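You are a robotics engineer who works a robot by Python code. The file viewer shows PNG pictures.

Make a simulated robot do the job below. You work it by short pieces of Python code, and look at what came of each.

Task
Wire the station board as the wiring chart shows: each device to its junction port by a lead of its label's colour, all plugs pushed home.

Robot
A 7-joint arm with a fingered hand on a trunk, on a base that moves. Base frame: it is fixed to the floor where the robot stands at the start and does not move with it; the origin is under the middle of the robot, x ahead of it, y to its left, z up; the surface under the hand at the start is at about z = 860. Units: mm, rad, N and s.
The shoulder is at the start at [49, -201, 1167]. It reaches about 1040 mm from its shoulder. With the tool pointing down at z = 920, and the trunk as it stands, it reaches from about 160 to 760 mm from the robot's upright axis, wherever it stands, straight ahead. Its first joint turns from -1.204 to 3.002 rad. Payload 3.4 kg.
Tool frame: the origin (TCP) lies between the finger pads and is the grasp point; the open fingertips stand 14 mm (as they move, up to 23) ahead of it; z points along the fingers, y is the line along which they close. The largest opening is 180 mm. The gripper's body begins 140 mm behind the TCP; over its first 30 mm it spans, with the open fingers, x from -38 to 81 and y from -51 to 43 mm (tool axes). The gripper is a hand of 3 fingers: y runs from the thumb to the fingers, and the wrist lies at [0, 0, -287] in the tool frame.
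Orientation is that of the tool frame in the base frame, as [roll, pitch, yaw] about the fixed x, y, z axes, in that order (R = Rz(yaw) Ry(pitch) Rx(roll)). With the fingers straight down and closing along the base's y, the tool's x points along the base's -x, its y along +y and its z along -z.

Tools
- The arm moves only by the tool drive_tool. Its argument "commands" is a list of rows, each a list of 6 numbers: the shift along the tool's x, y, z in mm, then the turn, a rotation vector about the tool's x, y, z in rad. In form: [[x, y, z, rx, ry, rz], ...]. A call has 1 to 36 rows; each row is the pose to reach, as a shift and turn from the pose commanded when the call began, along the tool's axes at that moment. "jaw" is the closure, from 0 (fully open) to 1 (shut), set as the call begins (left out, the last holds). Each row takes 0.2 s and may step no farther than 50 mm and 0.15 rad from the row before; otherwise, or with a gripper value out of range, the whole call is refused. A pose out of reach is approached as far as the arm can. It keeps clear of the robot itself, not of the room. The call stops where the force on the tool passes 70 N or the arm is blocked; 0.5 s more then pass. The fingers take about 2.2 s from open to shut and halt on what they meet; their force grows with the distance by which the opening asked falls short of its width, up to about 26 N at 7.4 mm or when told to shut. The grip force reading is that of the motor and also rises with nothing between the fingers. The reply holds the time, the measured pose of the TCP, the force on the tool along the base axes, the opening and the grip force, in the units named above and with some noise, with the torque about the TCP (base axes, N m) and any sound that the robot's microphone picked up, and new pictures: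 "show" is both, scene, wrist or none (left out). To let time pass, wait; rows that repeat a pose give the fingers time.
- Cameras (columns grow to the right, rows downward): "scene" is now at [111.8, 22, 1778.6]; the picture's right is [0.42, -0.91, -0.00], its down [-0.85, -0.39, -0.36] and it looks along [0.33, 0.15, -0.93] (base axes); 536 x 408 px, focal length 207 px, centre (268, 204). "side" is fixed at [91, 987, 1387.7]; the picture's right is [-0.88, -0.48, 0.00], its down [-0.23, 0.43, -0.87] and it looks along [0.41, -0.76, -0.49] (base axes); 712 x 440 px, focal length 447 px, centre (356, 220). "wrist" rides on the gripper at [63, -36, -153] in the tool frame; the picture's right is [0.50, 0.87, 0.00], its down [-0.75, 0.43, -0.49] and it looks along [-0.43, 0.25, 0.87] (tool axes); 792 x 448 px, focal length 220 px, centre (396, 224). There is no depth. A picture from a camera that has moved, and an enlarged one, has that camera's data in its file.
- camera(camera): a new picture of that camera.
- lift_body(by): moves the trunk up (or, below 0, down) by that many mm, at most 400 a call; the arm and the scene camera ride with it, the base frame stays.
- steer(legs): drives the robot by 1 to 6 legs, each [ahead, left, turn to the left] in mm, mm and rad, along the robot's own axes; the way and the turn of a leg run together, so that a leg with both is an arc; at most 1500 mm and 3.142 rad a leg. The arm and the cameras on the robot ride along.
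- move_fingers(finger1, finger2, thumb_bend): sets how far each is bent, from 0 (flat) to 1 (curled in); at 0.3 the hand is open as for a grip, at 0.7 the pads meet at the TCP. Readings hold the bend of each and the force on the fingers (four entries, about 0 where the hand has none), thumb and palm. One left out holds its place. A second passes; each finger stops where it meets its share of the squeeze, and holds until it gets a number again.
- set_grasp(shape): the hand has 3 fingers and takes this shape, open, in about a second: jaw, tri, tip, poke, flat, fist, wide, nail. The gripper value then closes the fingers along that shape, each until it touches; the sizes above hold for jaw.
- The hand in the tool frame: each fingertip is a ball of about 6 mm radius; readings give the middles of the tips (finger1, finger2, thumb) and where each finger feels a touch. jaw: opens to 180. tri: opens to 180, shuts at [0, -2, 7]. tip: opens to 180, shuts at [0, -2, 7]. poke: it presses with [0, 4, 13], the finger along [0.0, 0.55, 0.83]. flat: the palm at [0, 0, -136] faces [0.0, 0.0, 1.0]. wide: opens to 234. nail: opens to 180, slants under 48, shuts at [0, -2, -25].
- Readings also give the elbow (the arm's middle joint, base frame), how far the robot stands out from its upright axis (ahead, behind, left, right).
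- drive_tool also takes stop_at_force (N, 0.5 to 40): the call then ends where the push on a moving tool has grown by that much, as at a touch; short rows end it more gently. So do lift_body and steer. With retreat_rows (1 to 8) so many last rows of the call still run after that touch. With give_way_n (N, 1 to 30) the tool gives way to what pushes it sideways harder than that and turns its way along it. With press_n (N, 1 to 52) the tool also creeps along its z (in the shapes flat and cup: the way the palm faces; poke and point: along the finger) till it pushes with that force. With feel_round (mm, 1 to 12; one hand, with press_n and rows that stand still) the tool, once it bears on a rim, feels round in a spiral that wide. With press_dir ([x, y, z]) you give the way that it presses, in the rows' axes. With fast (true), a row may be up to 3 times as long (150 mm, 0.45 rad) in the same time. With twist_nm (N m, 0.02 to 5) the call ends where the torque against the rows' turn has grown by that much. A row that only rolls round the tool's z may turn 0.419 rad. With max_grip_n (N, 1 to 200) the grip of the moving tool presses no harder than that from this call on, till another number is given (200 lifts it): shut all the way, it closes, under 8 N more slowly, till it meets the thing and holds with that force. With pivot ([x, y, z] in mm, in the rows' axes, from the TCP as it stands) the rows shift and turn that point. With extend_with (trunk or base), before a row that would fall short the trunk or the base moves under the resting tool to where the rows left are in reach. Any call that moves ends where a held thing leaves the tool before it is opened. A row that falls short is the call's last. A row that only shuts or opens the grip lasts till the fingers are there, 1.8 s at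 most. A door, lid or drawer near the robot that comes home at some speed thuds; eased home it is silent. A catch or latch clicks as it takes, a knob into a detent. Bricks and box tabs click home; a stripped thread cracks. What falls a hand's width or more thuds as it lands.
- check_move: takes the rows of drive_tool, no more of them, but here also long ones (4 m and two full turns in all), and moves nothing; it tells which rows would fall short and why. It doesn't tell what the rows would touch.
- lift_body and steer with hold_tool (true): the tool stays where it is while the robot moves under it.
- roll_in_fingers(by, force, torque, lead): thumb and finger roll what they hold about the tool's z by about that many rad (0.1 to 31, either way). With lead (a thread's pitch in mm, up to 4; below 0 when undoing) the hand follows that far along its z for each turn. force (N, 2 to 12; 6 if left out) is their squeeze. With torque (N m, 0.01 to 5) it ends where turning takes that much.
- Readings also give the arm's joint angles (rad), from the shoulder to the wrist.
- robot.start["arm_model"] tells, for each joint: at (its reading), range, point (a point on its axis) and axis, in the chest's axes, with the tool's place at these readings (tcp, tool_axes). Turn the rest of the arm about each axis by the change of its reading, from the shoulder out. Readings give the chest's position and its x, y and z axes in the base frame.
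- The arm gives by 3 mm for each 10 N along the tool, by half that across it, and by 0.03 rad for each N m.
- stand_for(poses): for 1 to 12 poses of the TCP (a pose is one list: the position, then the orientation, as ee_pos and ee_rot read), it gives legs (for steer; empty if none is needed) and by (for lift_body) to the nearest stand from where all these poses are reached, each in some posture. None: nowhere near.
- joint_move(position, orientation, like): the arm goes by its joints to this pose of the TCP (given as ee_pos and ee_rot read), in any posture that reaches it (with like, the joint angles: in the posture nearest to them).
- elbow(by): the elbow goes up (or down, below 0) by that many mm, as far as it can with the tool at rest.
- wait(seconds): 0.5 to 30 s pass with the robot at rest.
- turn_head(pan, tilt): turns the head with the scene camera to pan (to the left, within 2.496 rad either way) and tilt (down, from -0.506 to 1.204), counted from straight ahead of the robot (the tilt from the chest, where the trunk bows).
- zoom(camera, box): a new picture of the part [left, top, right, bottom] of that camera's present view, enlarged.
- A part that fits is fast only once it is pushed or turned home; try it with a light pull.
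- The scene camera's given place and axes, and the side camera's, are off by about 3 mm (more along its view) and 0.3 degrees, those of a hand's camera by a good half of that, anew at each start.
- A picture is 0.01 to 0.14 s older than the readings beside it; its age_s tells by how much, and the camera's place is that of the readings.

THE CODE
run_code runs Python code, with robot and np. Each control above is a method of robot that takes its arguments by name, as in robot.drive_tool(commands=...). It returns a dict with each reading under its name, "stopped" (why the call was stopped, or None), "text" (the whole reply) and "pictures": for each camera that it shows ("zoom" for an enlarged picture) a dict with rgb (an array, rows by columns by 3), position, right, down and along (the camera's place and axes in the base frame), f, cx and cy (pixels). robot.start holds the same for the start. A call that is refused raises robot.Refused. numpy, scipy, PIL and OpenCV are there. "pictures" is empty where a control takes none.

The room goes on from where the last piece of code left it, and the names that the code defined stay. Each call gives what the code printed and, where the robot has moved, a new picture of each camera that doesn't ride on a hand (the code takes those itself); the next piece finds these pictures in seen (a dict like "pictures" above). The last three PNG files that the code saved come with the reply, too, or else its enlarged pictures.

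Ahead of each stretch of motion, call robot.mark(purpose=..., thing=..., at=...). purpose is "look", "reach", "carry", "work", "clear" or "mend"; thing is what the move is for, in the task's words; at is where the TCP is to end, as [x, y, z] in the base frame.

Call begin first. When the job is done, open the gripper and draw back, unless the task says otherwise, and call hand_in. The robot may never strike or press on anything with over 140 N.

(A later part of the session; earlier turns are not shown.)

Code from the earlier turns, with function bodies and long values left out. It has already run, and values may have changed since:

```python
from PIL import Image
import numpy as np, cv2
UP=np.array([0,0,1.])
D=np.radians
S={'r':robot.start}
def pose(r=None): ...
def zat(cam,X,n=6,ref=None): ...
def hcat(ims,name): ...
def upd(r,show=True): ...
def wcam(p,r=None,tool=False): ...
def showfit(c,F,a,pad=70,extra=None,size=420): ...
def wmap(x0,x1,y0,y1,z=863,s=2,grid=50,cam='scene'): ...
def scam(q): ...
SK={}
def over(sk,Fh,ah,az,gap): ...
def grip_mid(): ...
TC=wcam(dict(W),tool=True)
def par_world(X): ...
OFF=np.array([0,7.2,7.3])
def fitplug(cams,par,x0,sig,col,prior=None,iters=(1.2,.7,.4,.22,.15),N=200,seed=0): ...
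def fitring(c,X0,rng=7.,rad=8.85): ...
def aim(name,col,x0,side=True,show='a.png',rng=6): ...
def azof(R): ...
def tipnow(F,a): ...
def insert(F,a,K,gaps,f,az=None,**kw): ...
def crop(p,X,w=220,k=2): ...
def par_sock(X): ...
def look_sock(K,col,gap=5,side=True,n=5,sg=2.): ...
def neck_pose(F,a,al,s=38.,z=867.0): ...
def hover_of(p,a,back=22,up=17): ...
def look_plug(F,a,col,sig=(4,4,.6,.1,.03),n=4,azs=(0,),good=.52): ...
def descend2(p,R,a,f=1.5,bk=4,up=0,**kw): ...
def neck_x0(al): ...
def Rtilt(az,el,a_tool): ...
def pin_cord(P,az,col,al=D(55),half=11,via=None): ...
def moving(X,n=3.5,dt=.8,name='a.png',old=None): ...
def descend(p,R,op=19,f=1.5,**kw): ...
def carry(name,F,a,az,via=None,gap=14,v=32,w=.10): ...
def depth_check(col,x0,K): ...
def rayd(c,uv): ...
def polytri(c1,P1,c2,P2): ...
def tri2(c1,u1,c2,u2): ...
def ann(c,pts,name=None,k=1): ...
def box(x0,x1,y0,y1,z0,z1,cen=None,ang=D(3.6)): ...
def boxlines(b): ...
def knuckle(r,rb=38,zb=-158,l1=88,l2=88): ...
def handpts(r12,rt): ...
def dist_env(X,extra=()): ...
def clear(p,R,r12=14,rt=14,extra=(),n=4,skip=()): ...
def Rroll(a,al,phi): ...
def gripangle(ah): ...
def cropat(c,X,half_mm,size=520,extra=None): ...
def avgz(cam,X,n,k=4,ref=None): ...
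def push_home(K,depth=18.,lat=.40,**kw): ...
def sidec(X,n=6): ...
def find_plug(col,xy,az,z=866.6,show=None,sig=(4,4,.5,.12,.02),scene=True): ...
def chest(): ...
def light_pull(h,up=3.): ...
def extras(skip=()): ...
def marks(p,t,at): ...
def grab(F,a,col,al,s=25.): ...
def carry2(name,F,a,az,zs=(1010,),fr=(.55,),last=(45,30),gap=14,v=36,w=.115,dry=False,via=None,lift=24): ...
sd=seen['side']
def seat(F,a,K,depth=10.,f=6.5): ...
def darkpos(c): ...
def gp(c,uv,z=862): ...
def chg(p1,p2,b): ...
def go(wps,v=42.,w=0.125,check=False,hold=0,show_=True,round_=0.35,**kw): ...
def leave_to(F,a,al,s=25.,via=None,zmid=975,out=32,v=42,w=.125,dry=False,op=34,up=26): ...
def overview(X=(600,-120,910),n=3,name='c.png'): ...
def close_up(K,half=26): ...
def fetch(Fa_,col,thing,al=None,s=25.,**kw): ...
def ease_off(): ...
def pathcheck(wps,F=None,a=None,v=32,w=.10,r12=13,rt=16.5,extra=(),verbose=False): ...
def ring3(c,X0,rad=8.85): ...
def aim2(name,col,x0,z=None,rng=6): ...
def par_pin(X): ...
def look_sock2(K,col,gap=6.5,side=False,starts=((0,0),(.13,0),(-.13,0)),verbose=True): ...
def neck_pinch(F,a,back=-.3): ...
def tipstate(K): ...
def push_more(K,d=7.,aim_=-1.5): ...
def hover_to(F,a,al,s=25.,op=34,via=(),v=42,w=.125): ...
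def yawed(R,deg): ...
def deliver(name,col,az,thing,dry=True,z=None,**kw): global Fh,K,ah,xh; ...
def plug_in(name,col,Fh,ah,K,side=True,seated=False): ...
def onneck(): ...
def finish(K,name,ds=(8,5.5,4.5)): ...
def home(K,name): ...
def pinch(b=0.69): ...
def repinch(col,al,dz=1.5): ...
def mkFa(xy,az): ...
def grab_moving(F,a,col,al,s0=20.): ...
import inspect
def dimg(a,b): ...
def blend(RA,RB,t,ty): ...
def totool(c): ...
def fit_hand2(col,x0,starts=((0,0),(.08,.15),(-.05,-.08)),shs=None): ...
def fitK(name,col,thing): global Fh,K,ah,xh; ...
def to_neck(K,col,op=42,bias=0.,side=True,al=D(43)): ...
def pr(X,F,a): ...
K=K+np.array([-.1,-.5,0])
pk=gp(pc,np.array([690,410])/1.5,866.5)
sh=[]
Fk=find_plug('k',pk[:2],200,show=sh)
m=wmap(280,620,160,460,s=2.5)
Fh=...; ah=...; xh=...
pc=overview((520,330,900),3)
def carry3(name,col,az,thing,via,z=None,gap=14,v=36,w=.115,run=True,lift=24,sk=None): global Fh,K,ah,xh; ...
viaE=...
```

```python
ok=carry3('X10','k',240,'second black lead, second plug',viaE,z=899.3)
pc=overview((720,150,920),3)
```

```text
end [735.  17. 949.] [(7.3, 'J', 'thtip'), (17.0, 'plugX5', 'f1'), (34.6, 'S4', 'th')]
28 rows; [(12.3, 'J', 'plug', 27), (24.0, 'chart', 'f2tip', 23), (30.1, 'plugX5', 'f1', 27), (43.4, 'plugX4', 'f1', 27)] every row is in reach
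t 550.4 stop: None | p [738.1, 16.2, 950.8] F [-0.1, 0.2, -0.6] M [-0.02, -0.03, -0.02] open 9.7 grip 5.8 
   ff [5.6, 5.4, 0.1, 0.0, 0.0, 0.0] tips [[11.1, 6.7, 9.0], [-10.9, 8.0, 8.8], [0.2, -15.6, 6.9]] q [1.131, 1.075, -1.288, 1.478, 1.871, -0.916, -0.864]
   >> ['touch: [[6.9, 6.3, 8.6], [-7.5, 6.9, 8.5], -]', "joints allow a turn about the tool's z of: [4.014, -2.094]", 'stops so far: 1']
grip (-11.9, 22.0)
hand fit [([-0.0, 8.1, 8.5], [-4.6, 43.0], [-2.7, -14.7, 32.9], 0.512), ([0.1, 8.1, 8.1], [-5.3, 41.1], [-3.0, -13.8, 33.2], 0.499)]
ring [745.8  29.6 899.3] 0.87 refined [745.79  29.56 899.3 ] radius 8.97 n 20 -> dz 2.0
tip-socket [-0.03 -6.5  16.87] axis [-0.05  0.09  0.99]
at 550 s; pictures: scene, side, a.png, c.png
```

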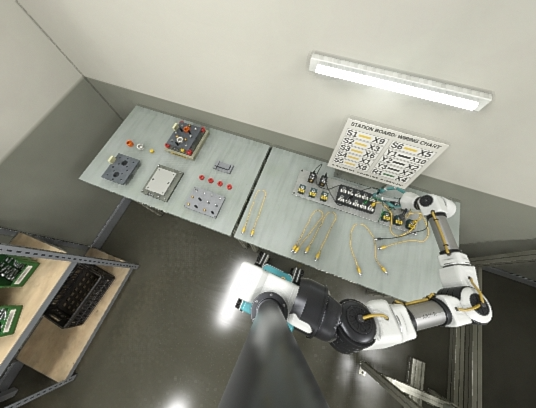

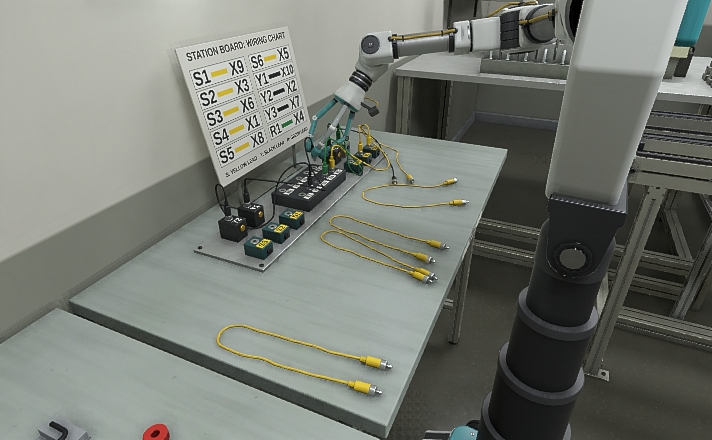

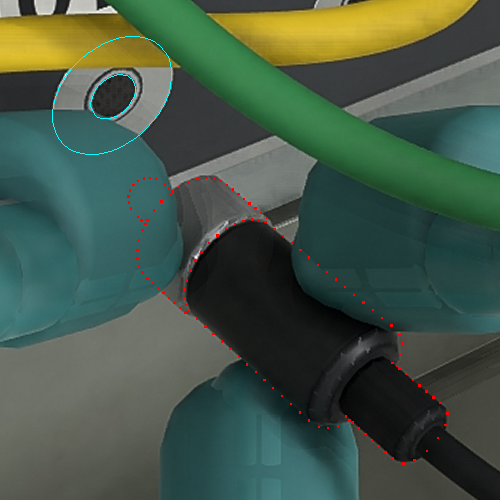

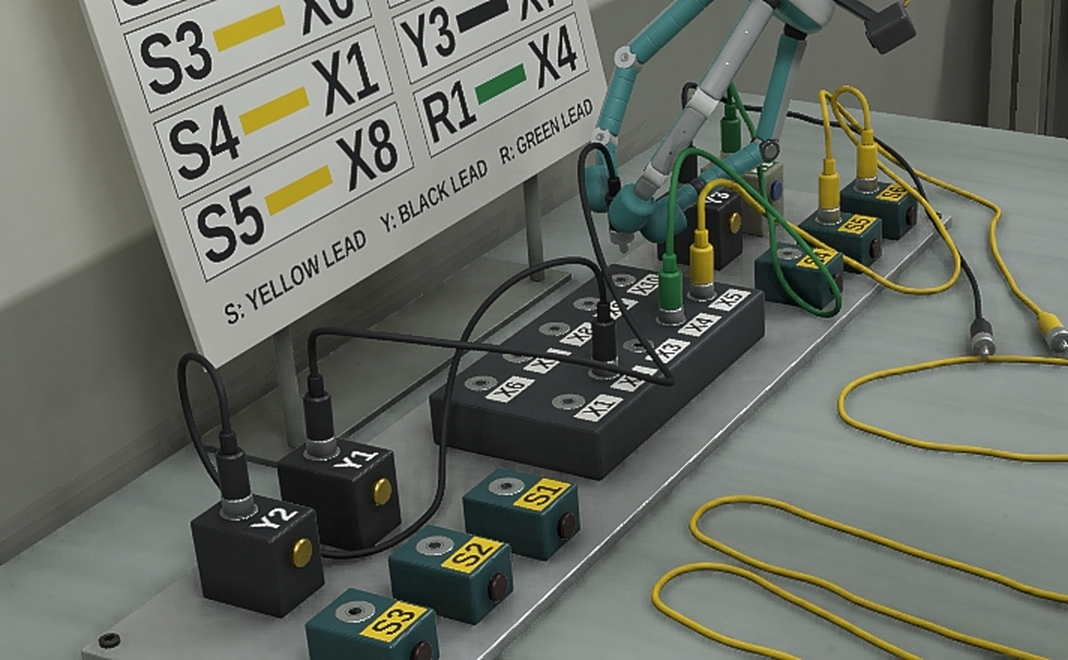

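```python
cs=zat('side',[700,130,930],5,ref=sd); c2=scam(zat('scene',[700,130,930],4))
Image.fromarray(cs['rgb']).resize((1424,880),Image.LANCZOS).save('a.png'); Image.fromarray(c2['rgb']).resize((1072,816),Image.LANCZOS).save('b.png')
cw=wcam(robot.camera(camera='wrist')['pictures']['wrist']); Image.fromarray(cw['rgb']).resize((1584,896),Image.LANCZOS).save('c.png')
```

```text
at 550 s; pictures: a.png, b.png, c.png
```

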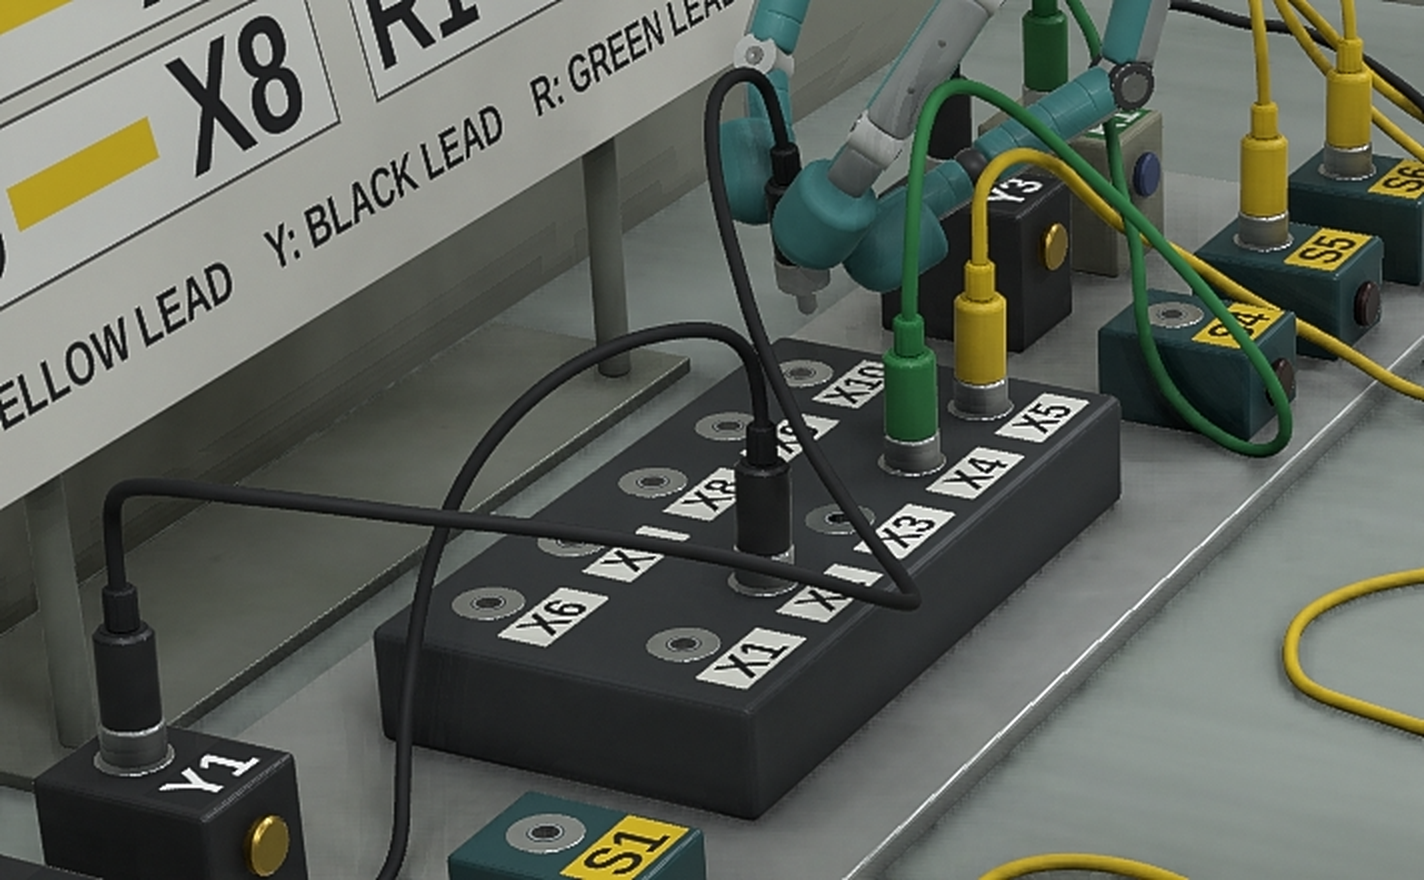

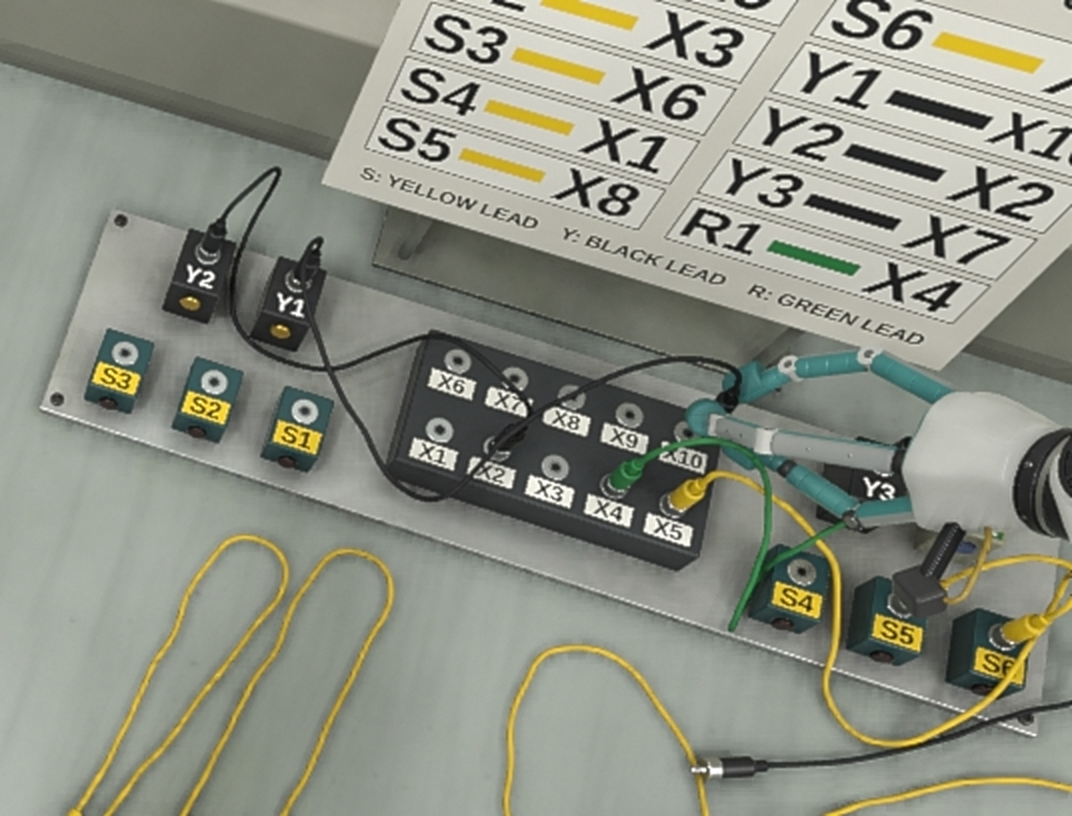

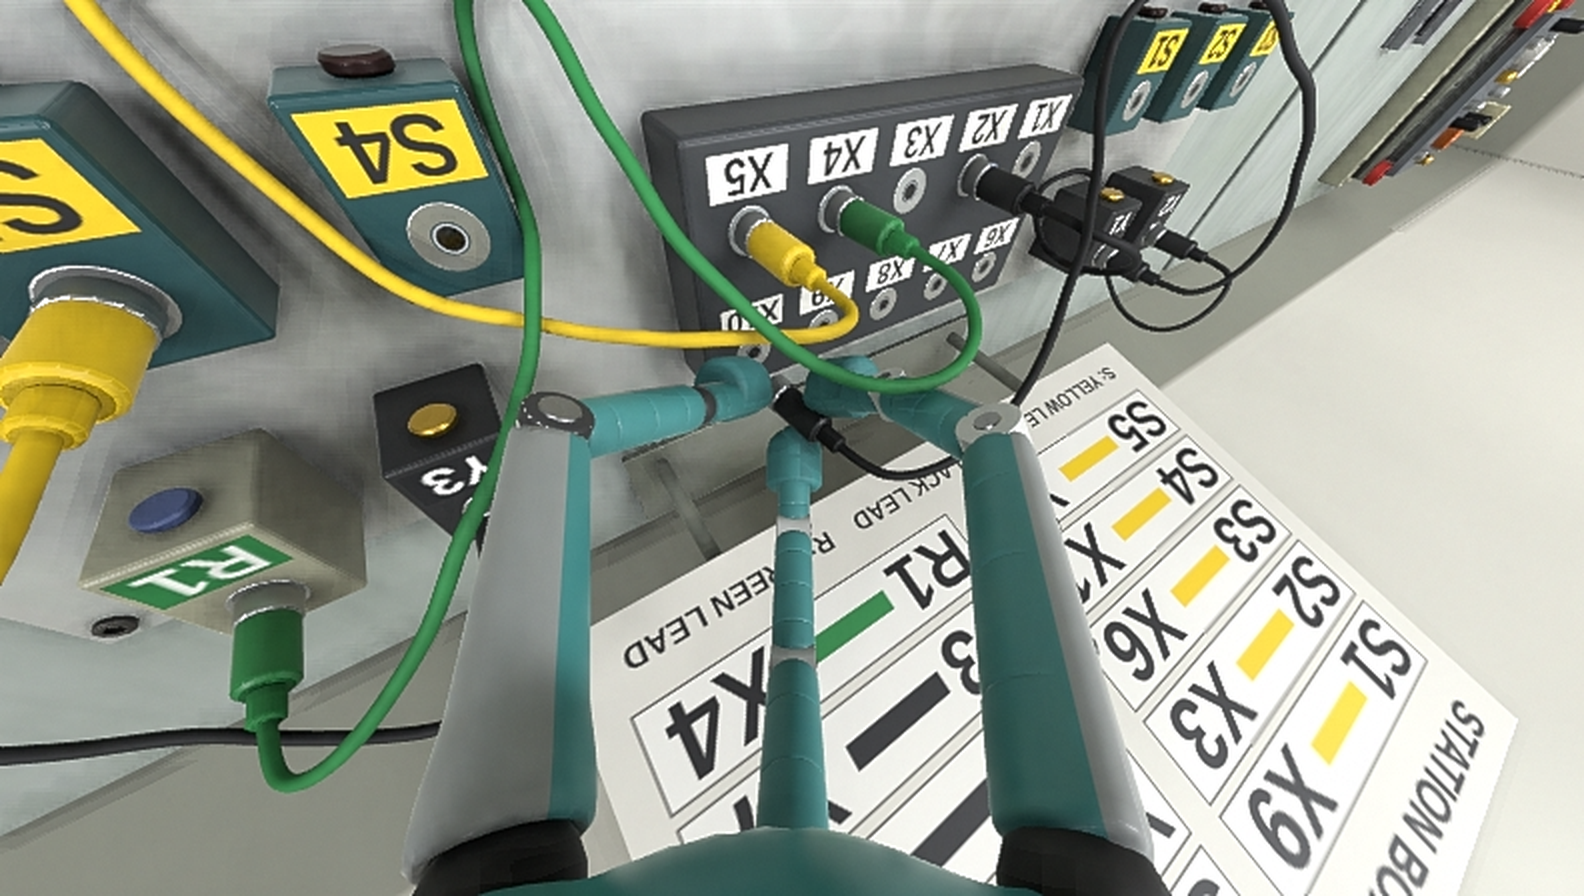

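```python
P1=np.array([(120,540),(135,487),(250,500),(440,520),(600,545),(750,570),(850,595),(912,600),(880,545),(830,470),(780,390),(735,270),(712,150),(745,75)])/2
P2=np.array([(305,265),(318,240),(312,275),(312,315),(325,365),(355,420),(385,465),(410,492),(432,498),(460,485),(500,447),(550,405),(600,378),(650,362),(700,358),(735,370),(737,390)])/2
o=polytri(cs,P1,c2,P2)
print('L5'); o=polytri(cs,np.array([(762,400),(745,345),(700,327),(620,345),(520,410),(460,490),(425,600),(405,740),(395,860)])/2,c2,np.array([(515,428),(530,412),(515,385),(480,352),(440,337),(400,345),(360,362),(320,368),(270,352),(238,315)])/2)
```

```text
[ 60. 270.] [[739.7, 305.3, 964.7, -0.1], [740.4, 304.6, 964.2, 0.2]]
[ 67.5 243.5] [[732.7, 305.8, 979.3, -0.2]]
[125. 250.] [[704.6, 300.7, 980.2, 0.4]]
[220. 260.] [[666.5, 283.3, 976.7, 0.4]]
[300.  272.5] [[642.3, 258.6, 965.9, 0.1], [772.9, 85.9, 865.9, -0.3], [864.9, -35.5, 795.6, 0.0]]
[375. 285.] [[623.6, 228.2, 951.3, 0.4], [691.5, 131.4, 895.6, -0.4]]
[425.  297.5] [[613.9, 202.4, 936.3, 0.2], [648.9, 149.8, 906.1, -0.1]]
[456. 300.] [[612.9, 177.4, 924.7, 0.0], [618.6, 168.6, 919.6, -0.1]]
[440.  272.5] [[605.2, 202.1, 950.9, 0.1], [636.2, 154.7, 924.6, -0.1]]
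[415. 235.] [[603.2, 224.1, 978.8, 0.2], [655.6, 146.1, 937.0, -0.3]]
[390. 195.] [[602.2, 243.5, 1005.5, 0.1], [677.0, 134.7, 949.6, -0.1]]
[367.5 135. ] [[598.4, 263.2, 1040.8, 0.1], [700.7, 117.3, 970.8, -0.2]]
[356.  75.] [[592.0, 278.0, 1073.0, 0.1], [727.4, 86.4, 987.9, -0.1], [759.8, 40.6, 967.6, 0.1]]
[372.5  37.5] [[581.8, 279.6, 1090.9, 0.2], [711.1, 93.3, 1012.8, -0.0], [742.0, 48.7, 994.1, 0.1]]
L5
[381. 200.] [[680.7, 137.5, 947.2, -0.0]]
[372.5 172.5] [[682.0, 141.5, 963.1, -0.0]]
[350.  163.5] [[687.2, 152.7, 970.9, -0.1]]
[310.  172.5] [[697.3, 172.0, 971.2, -0.1], [622.9, 272.0, 1022.3, 0.0], [616.6, 280.5, 1026.7, -0.0]]
[260. 205.] [[707.1, 200.2, 962.9, -0.1], [689.2, 223.0, 975.2, 0.0], [618.4, 313.5, 1024.1, -0.3]]
[230. 245.] [[632.2, 318.0, 1005.0, -0.2]]
[212.5 300. ] [[743.5, 197.8, 903.4, -0.1], [741.4, 200.3, 904.9, 0.0], [647.6, 313.8, 974.6, -0.3]]
[202.5 370. ] [[784.0, 162.6, 837.9, -0.1], [728.5, 228.7, 882.0, 0.0], [669.4, 298.9, 928.8, -0.1]]
[197.5 430. ] [[813.5, 137.0, 781.1, -0.2], [712.5, 255.8, 865.9, 0.0], [700.9, 269.4, 875.6, -0.0]]
at 550 s; pictures: none, as the robot has not moved
```

```python
x2,F2,a2=fit_hand2('k',xh,starts=((0,0),(.06,.0),(0,.08)))
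pp,RR=pose(); cs6=avgz('side',K+UP*15,6,k=2,ref=sd); Ks,s_=fitring(cs6,K,6); print('ring by side cam - by wrist',Ks-K,'in camera axes',(Ks-K)@cs6['right'],(Ks-K)@cs6['down'],s_)
print('tip-K',pp+RR@(F2-9.5*a2)-K,RR@a2)
```

```text
[-0.5  8.5  9.6] [-3.3 46.6] [ 1.1 -0.9] tip [ -2.5 -15.8  32.5] sc 0.943
[-0.5  8.6  9.7] [-3.1 47.2] [ 0.9 -1. ] tip [ -2.3 -16.   32.4] sc 0.940
[-0.6  8.5  9.7] [-3.  47.3] [ 0.9 -1. ] tip [ -2.3 -16.   32.4] sc 0.938
ring by side cam - by wrist [-0.5 -5.7  0. ] in camera axes 3.1523799999999995 -2.3569199999999997 1.0242034196853638
tip-K [-0.83 -7.32 16.44] [-0.    0.14  0.99]
at 550 s; pictures: a.png
```

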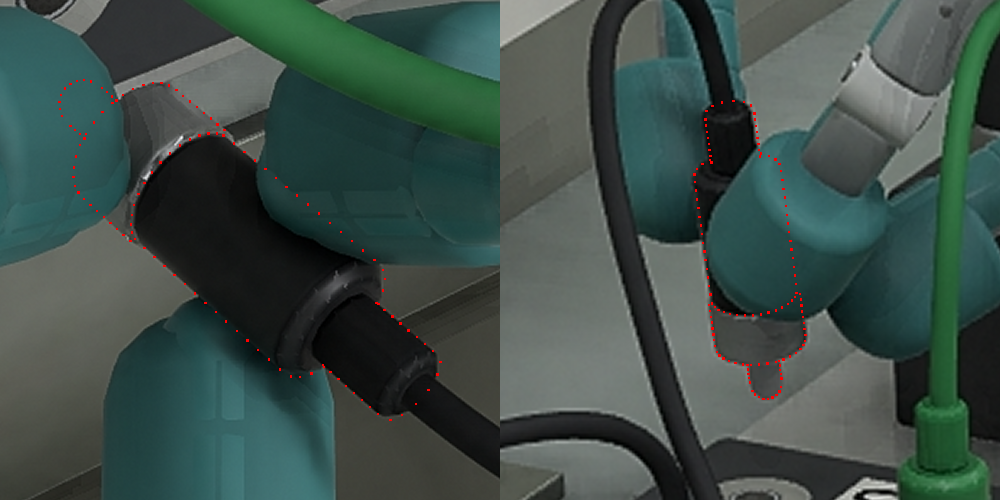

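```python
xh,Fh,ah=x2,F2,a2; K=K+np.array([-1.4,-1.0,1.5]); SHS=np.array([1.,-1.])
sn=plug_in('X10','k',Fh,ah,K)
if sn: ease_off()
pc=overview((640,30,900),3)
```

```text
t 552.8 stop: None | p [736.4, 16.3, 927.1] F [-0.6, -0.2, 5.0] M [0.06, 0.01, 0.02] open 11.6 grip 5.6 
   ff [6.0, 5.8, 0.0, 0.0, 0.1, 0.0] tips [[11.2, 8.2, 9.2], [-11.7, 10.0, 10.7], [0.2, -15.6, 6.9]] q [1.058, 1.035, -1.232, 1.316, 2.091, -0.935, -1.079]
   >> ['touch: [[6.6, 8.9, 8.4], [-6.4, 10.0, 10.2], -]', "joints allow a turn about the tool's z of: [4.363, -1.92]", 'stops so far: 1']
tip-socket (rigid) [-1.29 -1.29 -7.57]
  off [ 0.1 -0.1] gap 4.2 tilt [-0.7  0.9] neck-K [-0.4  0.6 42.2] sc 0.906
grip (-2.7, 23.0)
t 554.3 stop: None | p [738.1, 21.2, 948.0] F [0.6, 0.0, 0.2] M [0.01, 0.04, 0.01] open 41.8 grip 0.0 
   ff [0.0, 0.1, 0.0, 0.1, 0.0, 0.0] tips [[22.5, 14.6, 8.2], [-22.3, 14.0, 7.1], [-0.3, -27.2, 6.8]] q [1.11, 1.072, -1.278, 1.45, 1.948, -0.894, -0.935]
   >> ["joints allow a turn about the tool's z of: [4.363, -2.094]", 'stops so far: 1']
  off [-0.1 -0.5] gap 9.1 tilt [-19.9  -7.9] neck-K [-15.4  -6.6  44.1] sc 0.480
  off [-0.5 -0.2] gap 8.4 tilt [-16.3  -6.8] neck-K [-13.1  -5.4  44.3] sc 0.472
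  off [-0.1  0.2] gap 4.4 tilt [-7.9  2.1] neck-K [-5.9  1.8 42. ] sc 0.435
neck error (tool) [ 8.29 -9.74 -7.71] world [-13.37  -6.58  -0.99]
CHECK PLUG
at 554 s; pictures: scene, side, a.png, c.png
```

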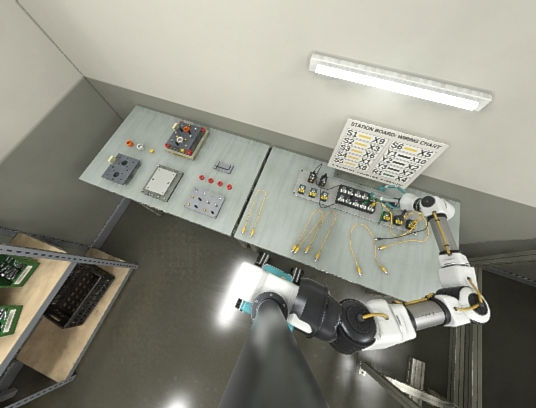

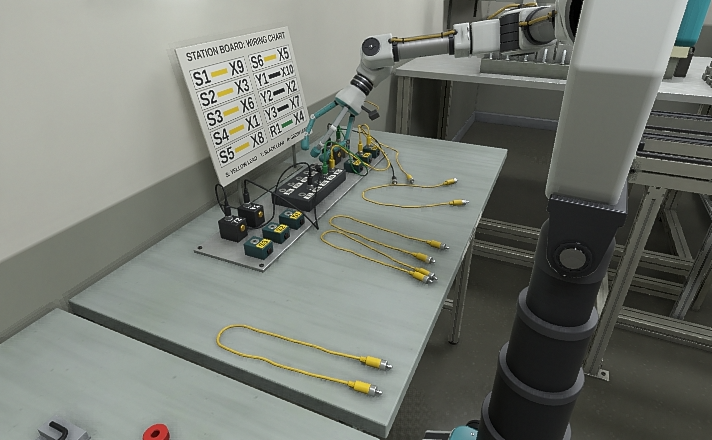

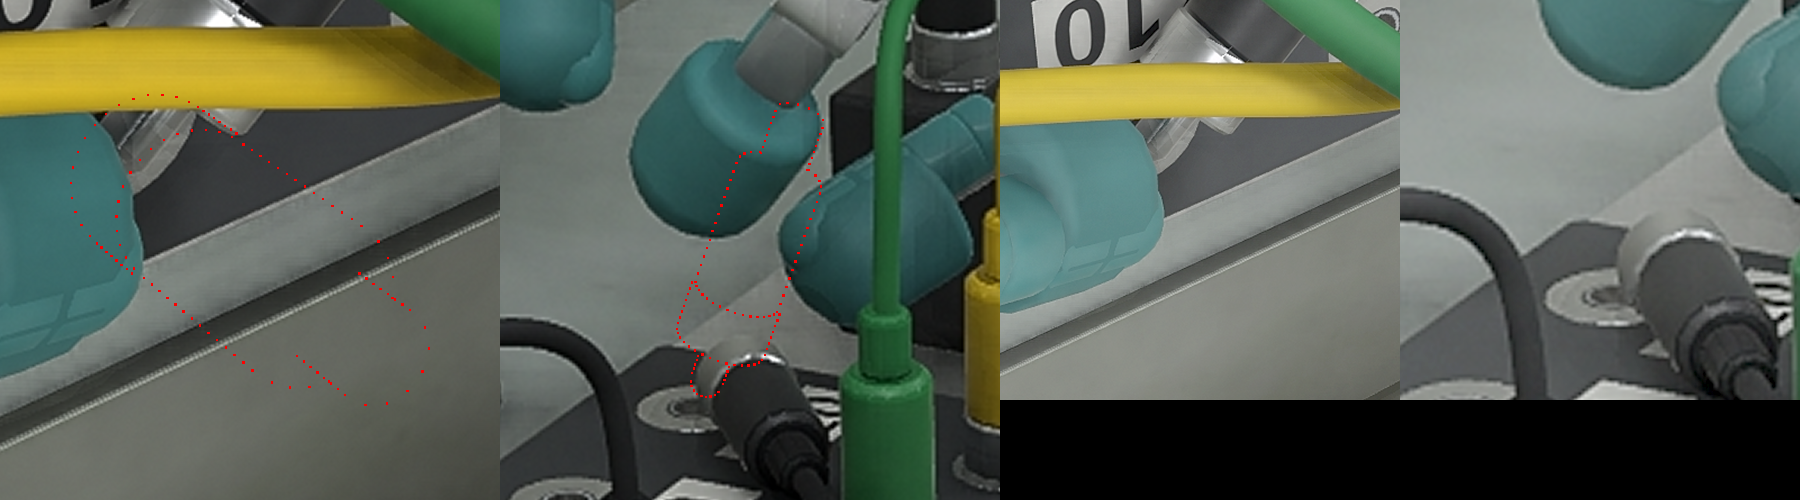

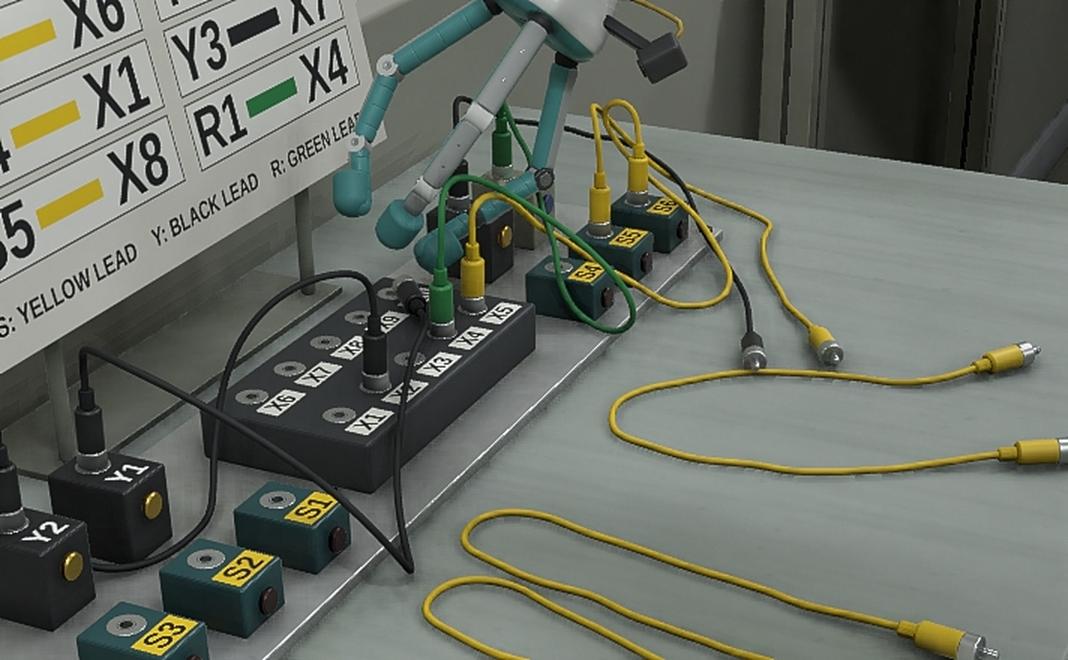

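```python
marks('mend','second black lead plug: toppled out of X10',pose()[0])
r=upd(robot.wait(seconds=1.0))
cs=zat('side',[660,130,900],4,ref=sd); c2=scam(zat('scene',[660,130,900],4))
Image.fromarray(cs['rgb']).resize((1424,880),Image.LANCZOS).save('a.png'); Image.fromarray(c2['rgb']).resize((1072,816),Image.LANCZOS).save('b.png')
cw=wcam(robot.camera(camera='wrist')['pictures']['wrist']); Image.fromarray(cw['rgb']).resize((1188,672),Image.LANCZOS).save('c.png')
```

```text
t 555.3 stop: None | p [738.0, 21.3, 948.2] F [0.7, 0.2, 0.0] M [-0.04, 0.01, -0.01] open 41.8 grip 0.1 
   ff [0.0, 0.0, 0.0, 0.0, 0.0, 0.1] tips [[22.5, 14.6, 8.2], [-22.3, 14.0, 7.1], [-0.3, -27.2, 6.8]] q [1.11, 1.073, -1.278, 1.452, 1.946, -0.892, -0.935]
   >> ['mean force: [0.11, 0.22, 0.06]', 'stops so far: 1']
at 555 s; pictures: scene, side, a.png, b.png, c.png
```

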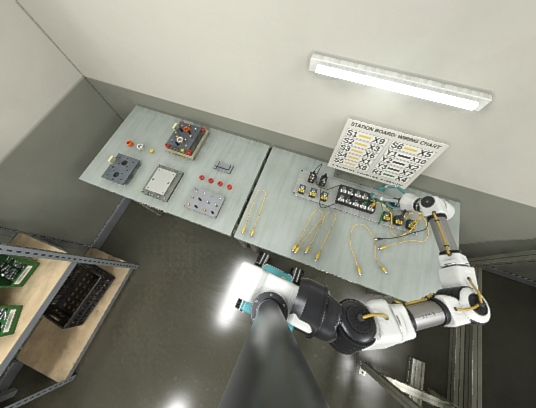

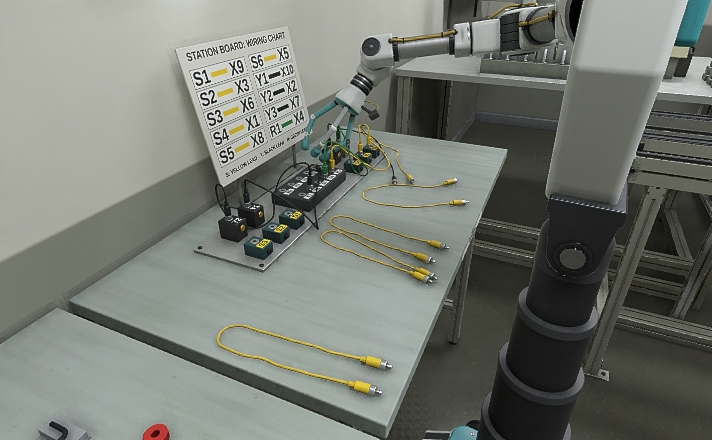

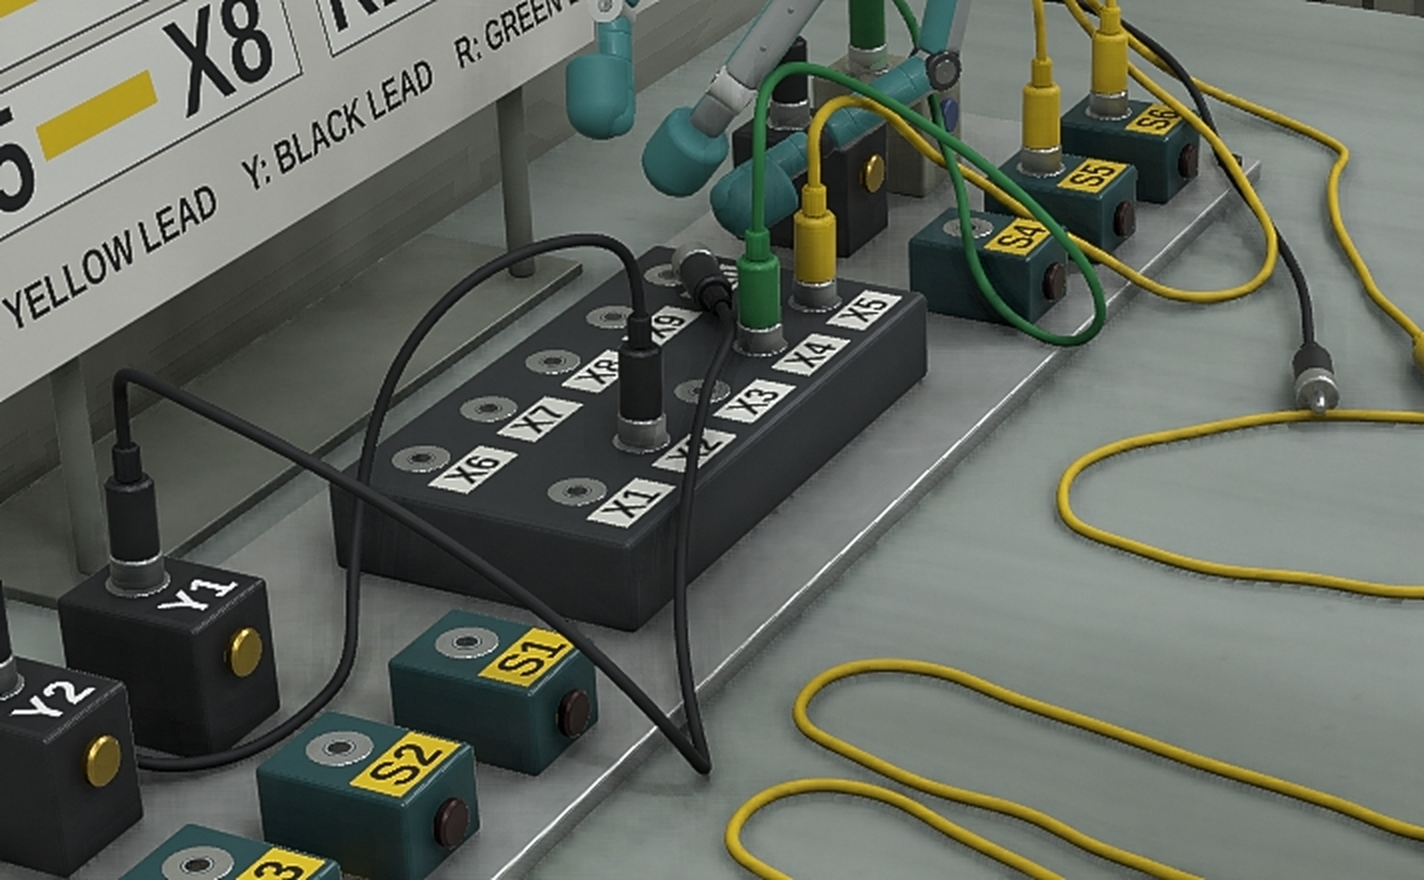

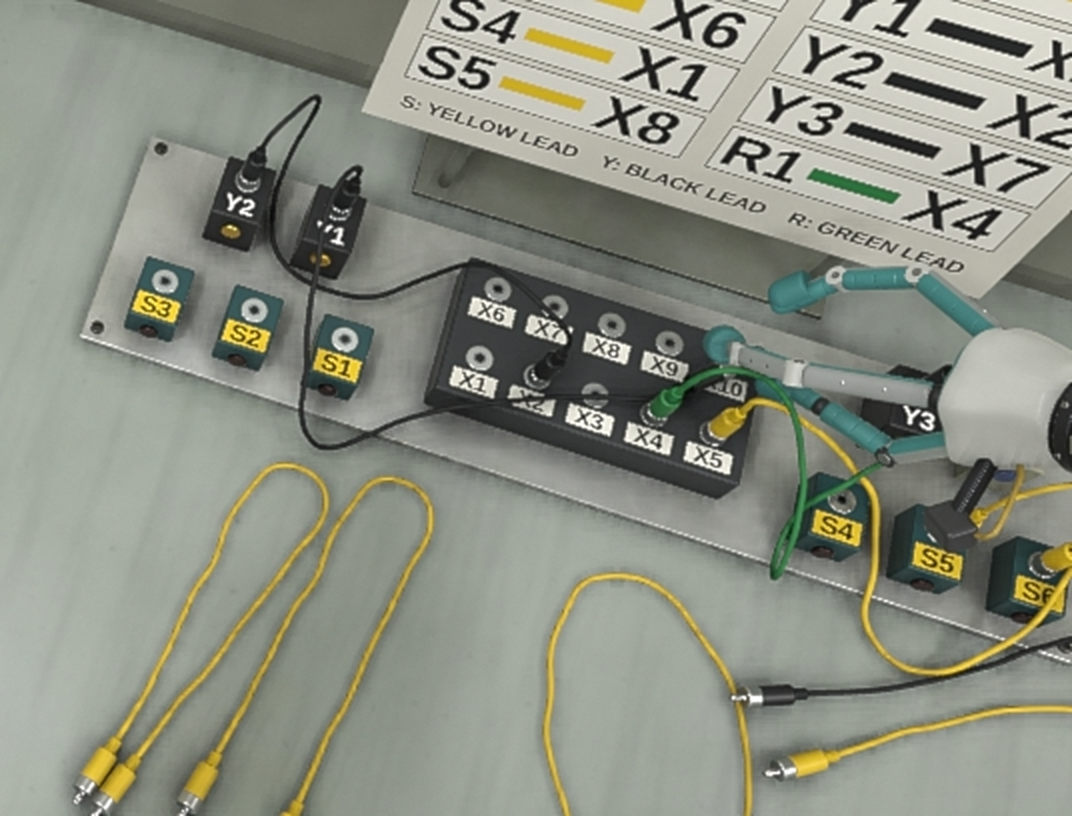

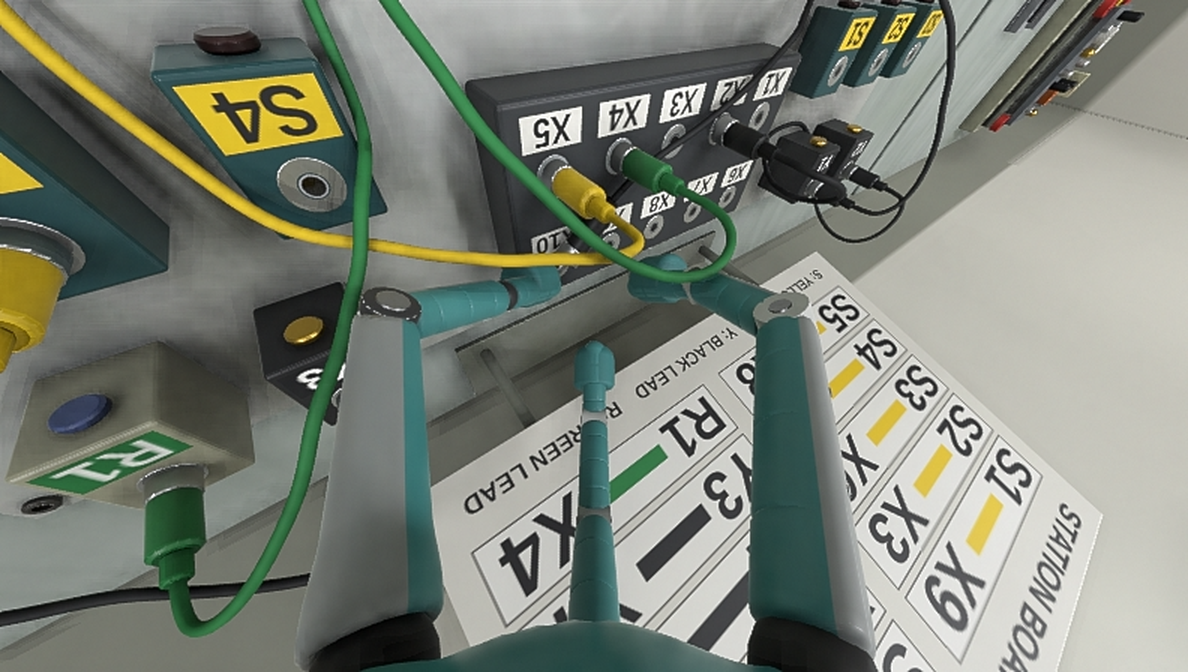

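```python
pp,RR=pose(); X=np.array([728,42,906.])
cs=avgz('side',X,6,k=2,ref=sd); cs['shift']=5
cw=wcam(avgz('wrist',RR.T@(X-pp),5,k=2,ref=TC))
pr=lambda X_,F,a: .002*(F[:,2]-906.5)**2+.01*((X_[:,5:]-SHS)**2).sum(1)
out=sorted([fitplug([cw,cs],par_world,[*(X+d),D(az),el,*SHS],[3,3,1.5,.12,.08,.5,.5],'k',prior=pr,N=300,seed=i,iters=(2.,1.4,1.,.6,.4,.25,.15)) for i,(d,az,el) in enumerate((([0,0,0],305,0),([-4,2,1],310,.1),([2,4,1],300,.15),([-2,-2,0],315,-.05)))],key=lambda o:-o[3])
for o in out: print(o[0][:3].round(1),np.degrees(o[0][3:5]).round(1),o[0][5:].round(1),'tip',(o[1]-9.5*o[2]).round(1),'sc %.3f'%o[3])
x,F,a,sc=out[0]
hcat([showfit(cw,F,a,size=600,pad=60),showfit(cs,F+x[5]*cs['right']+x[6]*cs['down'],a,size=600,pad=60)],'a.png')
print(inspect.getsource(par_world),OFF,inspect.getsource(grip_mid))
```

```text
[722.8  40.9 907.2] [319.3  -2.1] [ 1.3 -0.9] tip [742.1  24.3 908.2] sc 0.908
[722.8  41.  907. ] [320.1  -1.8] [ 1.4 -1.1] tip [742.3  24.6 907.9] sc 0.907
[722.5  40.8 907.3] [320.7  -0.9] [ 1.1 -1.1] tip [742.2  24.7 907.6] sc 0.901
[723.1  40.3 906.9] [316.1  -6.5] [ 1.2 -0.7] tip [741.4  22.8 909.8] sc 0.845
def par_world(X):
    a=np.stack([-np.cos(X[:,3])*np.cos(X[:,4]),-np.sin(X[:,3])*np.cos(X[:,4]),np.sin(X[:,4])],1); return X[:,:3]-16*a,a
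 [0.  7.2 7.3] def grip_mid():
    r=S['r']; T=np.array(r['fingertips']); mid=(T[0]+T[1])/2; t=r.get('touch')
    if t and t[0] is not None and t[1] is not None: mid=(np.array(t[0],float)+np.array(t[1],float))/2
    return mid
at 555 s; pictures: a.png
```

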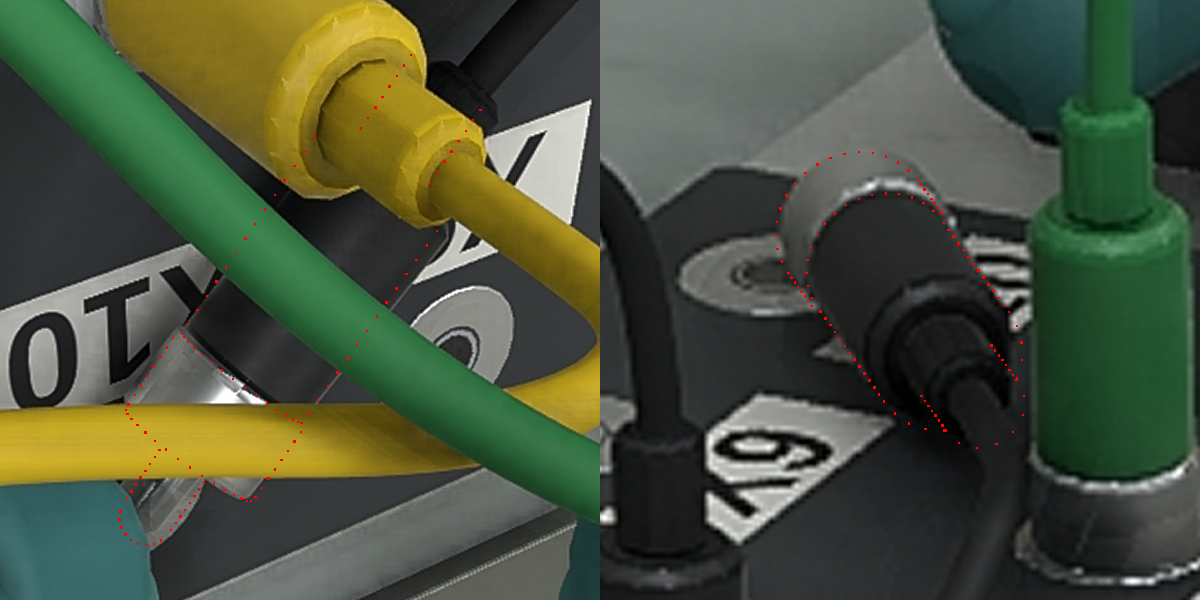

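```python
Image.fromarray(cw['rgb']).resize((1584,896),Image.LANCZOS).save('a.png')
h_,w_=cs['rgb'].shape[:2]; Image.fromarray(cs['rgb'][120:320,256:456]).resize((1000,1000),Image.LANCZOS).save('b.png')
out=sorted([fitplug([cw,cs],par_world,[*(np.array([724,42,907.])+d),D(az),el,*SHS],[1.5,1.5,1.,.04,.04,.4,.4],'k',prior=pr,N=300,seed=i,iters=(1.,.6,.4,.25,.15)) for i,(d,az,el) in enumerate((([0,0,0],308,0),([0,0,0],313,0),([1,-1,0],311,.03),([-1,1,0],315,0),([0,-1,0],312,.06)))],key=lambda o:-o[3])
for o in out: print(o[0][:3].round(1),np.degrees(o[0][3:5]).round(1),o[0][5:].round(1),'tip',(o[1]-9.5*o[2]).round(1),'sc %.3f'%o[3])
x,F,a,sc=out[0]
hcat([showfit(cw,F,a,size=600,pad=60),showfit(cs,F+x[5]*cs['right']+x[6]*cs['down'],a,size=600,pad=60)],'c.png')
```

```text
[722.6  41.2 907.8] [317.2   1.2] [ 1.1 -0.9] tip [741.4  23.9 907.2] sc 1.002
[722.6  41.1 907.8] [317.    1.2] [ 1.1 -0.8] tip [741.2  23.7 907.3] sc 1.001
[722.6  41.1 907.7] [317.1   1.2] [ 1.1 -0.9] tip [741.3  23.7 907.2] sc 0.998
[722.6  41.1 907.5] [317.3   0.8] [ 1.1 -1.1] tip [741.4  23.8 907.1] sc 0.996
[722.8  41.2 907.6] [317.4   1.2] [ 1.2 -0.9] tip [741.5  23.9 907.1] sc 0.995
at 555 s; pictures: a.png, b.png, c.png
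```

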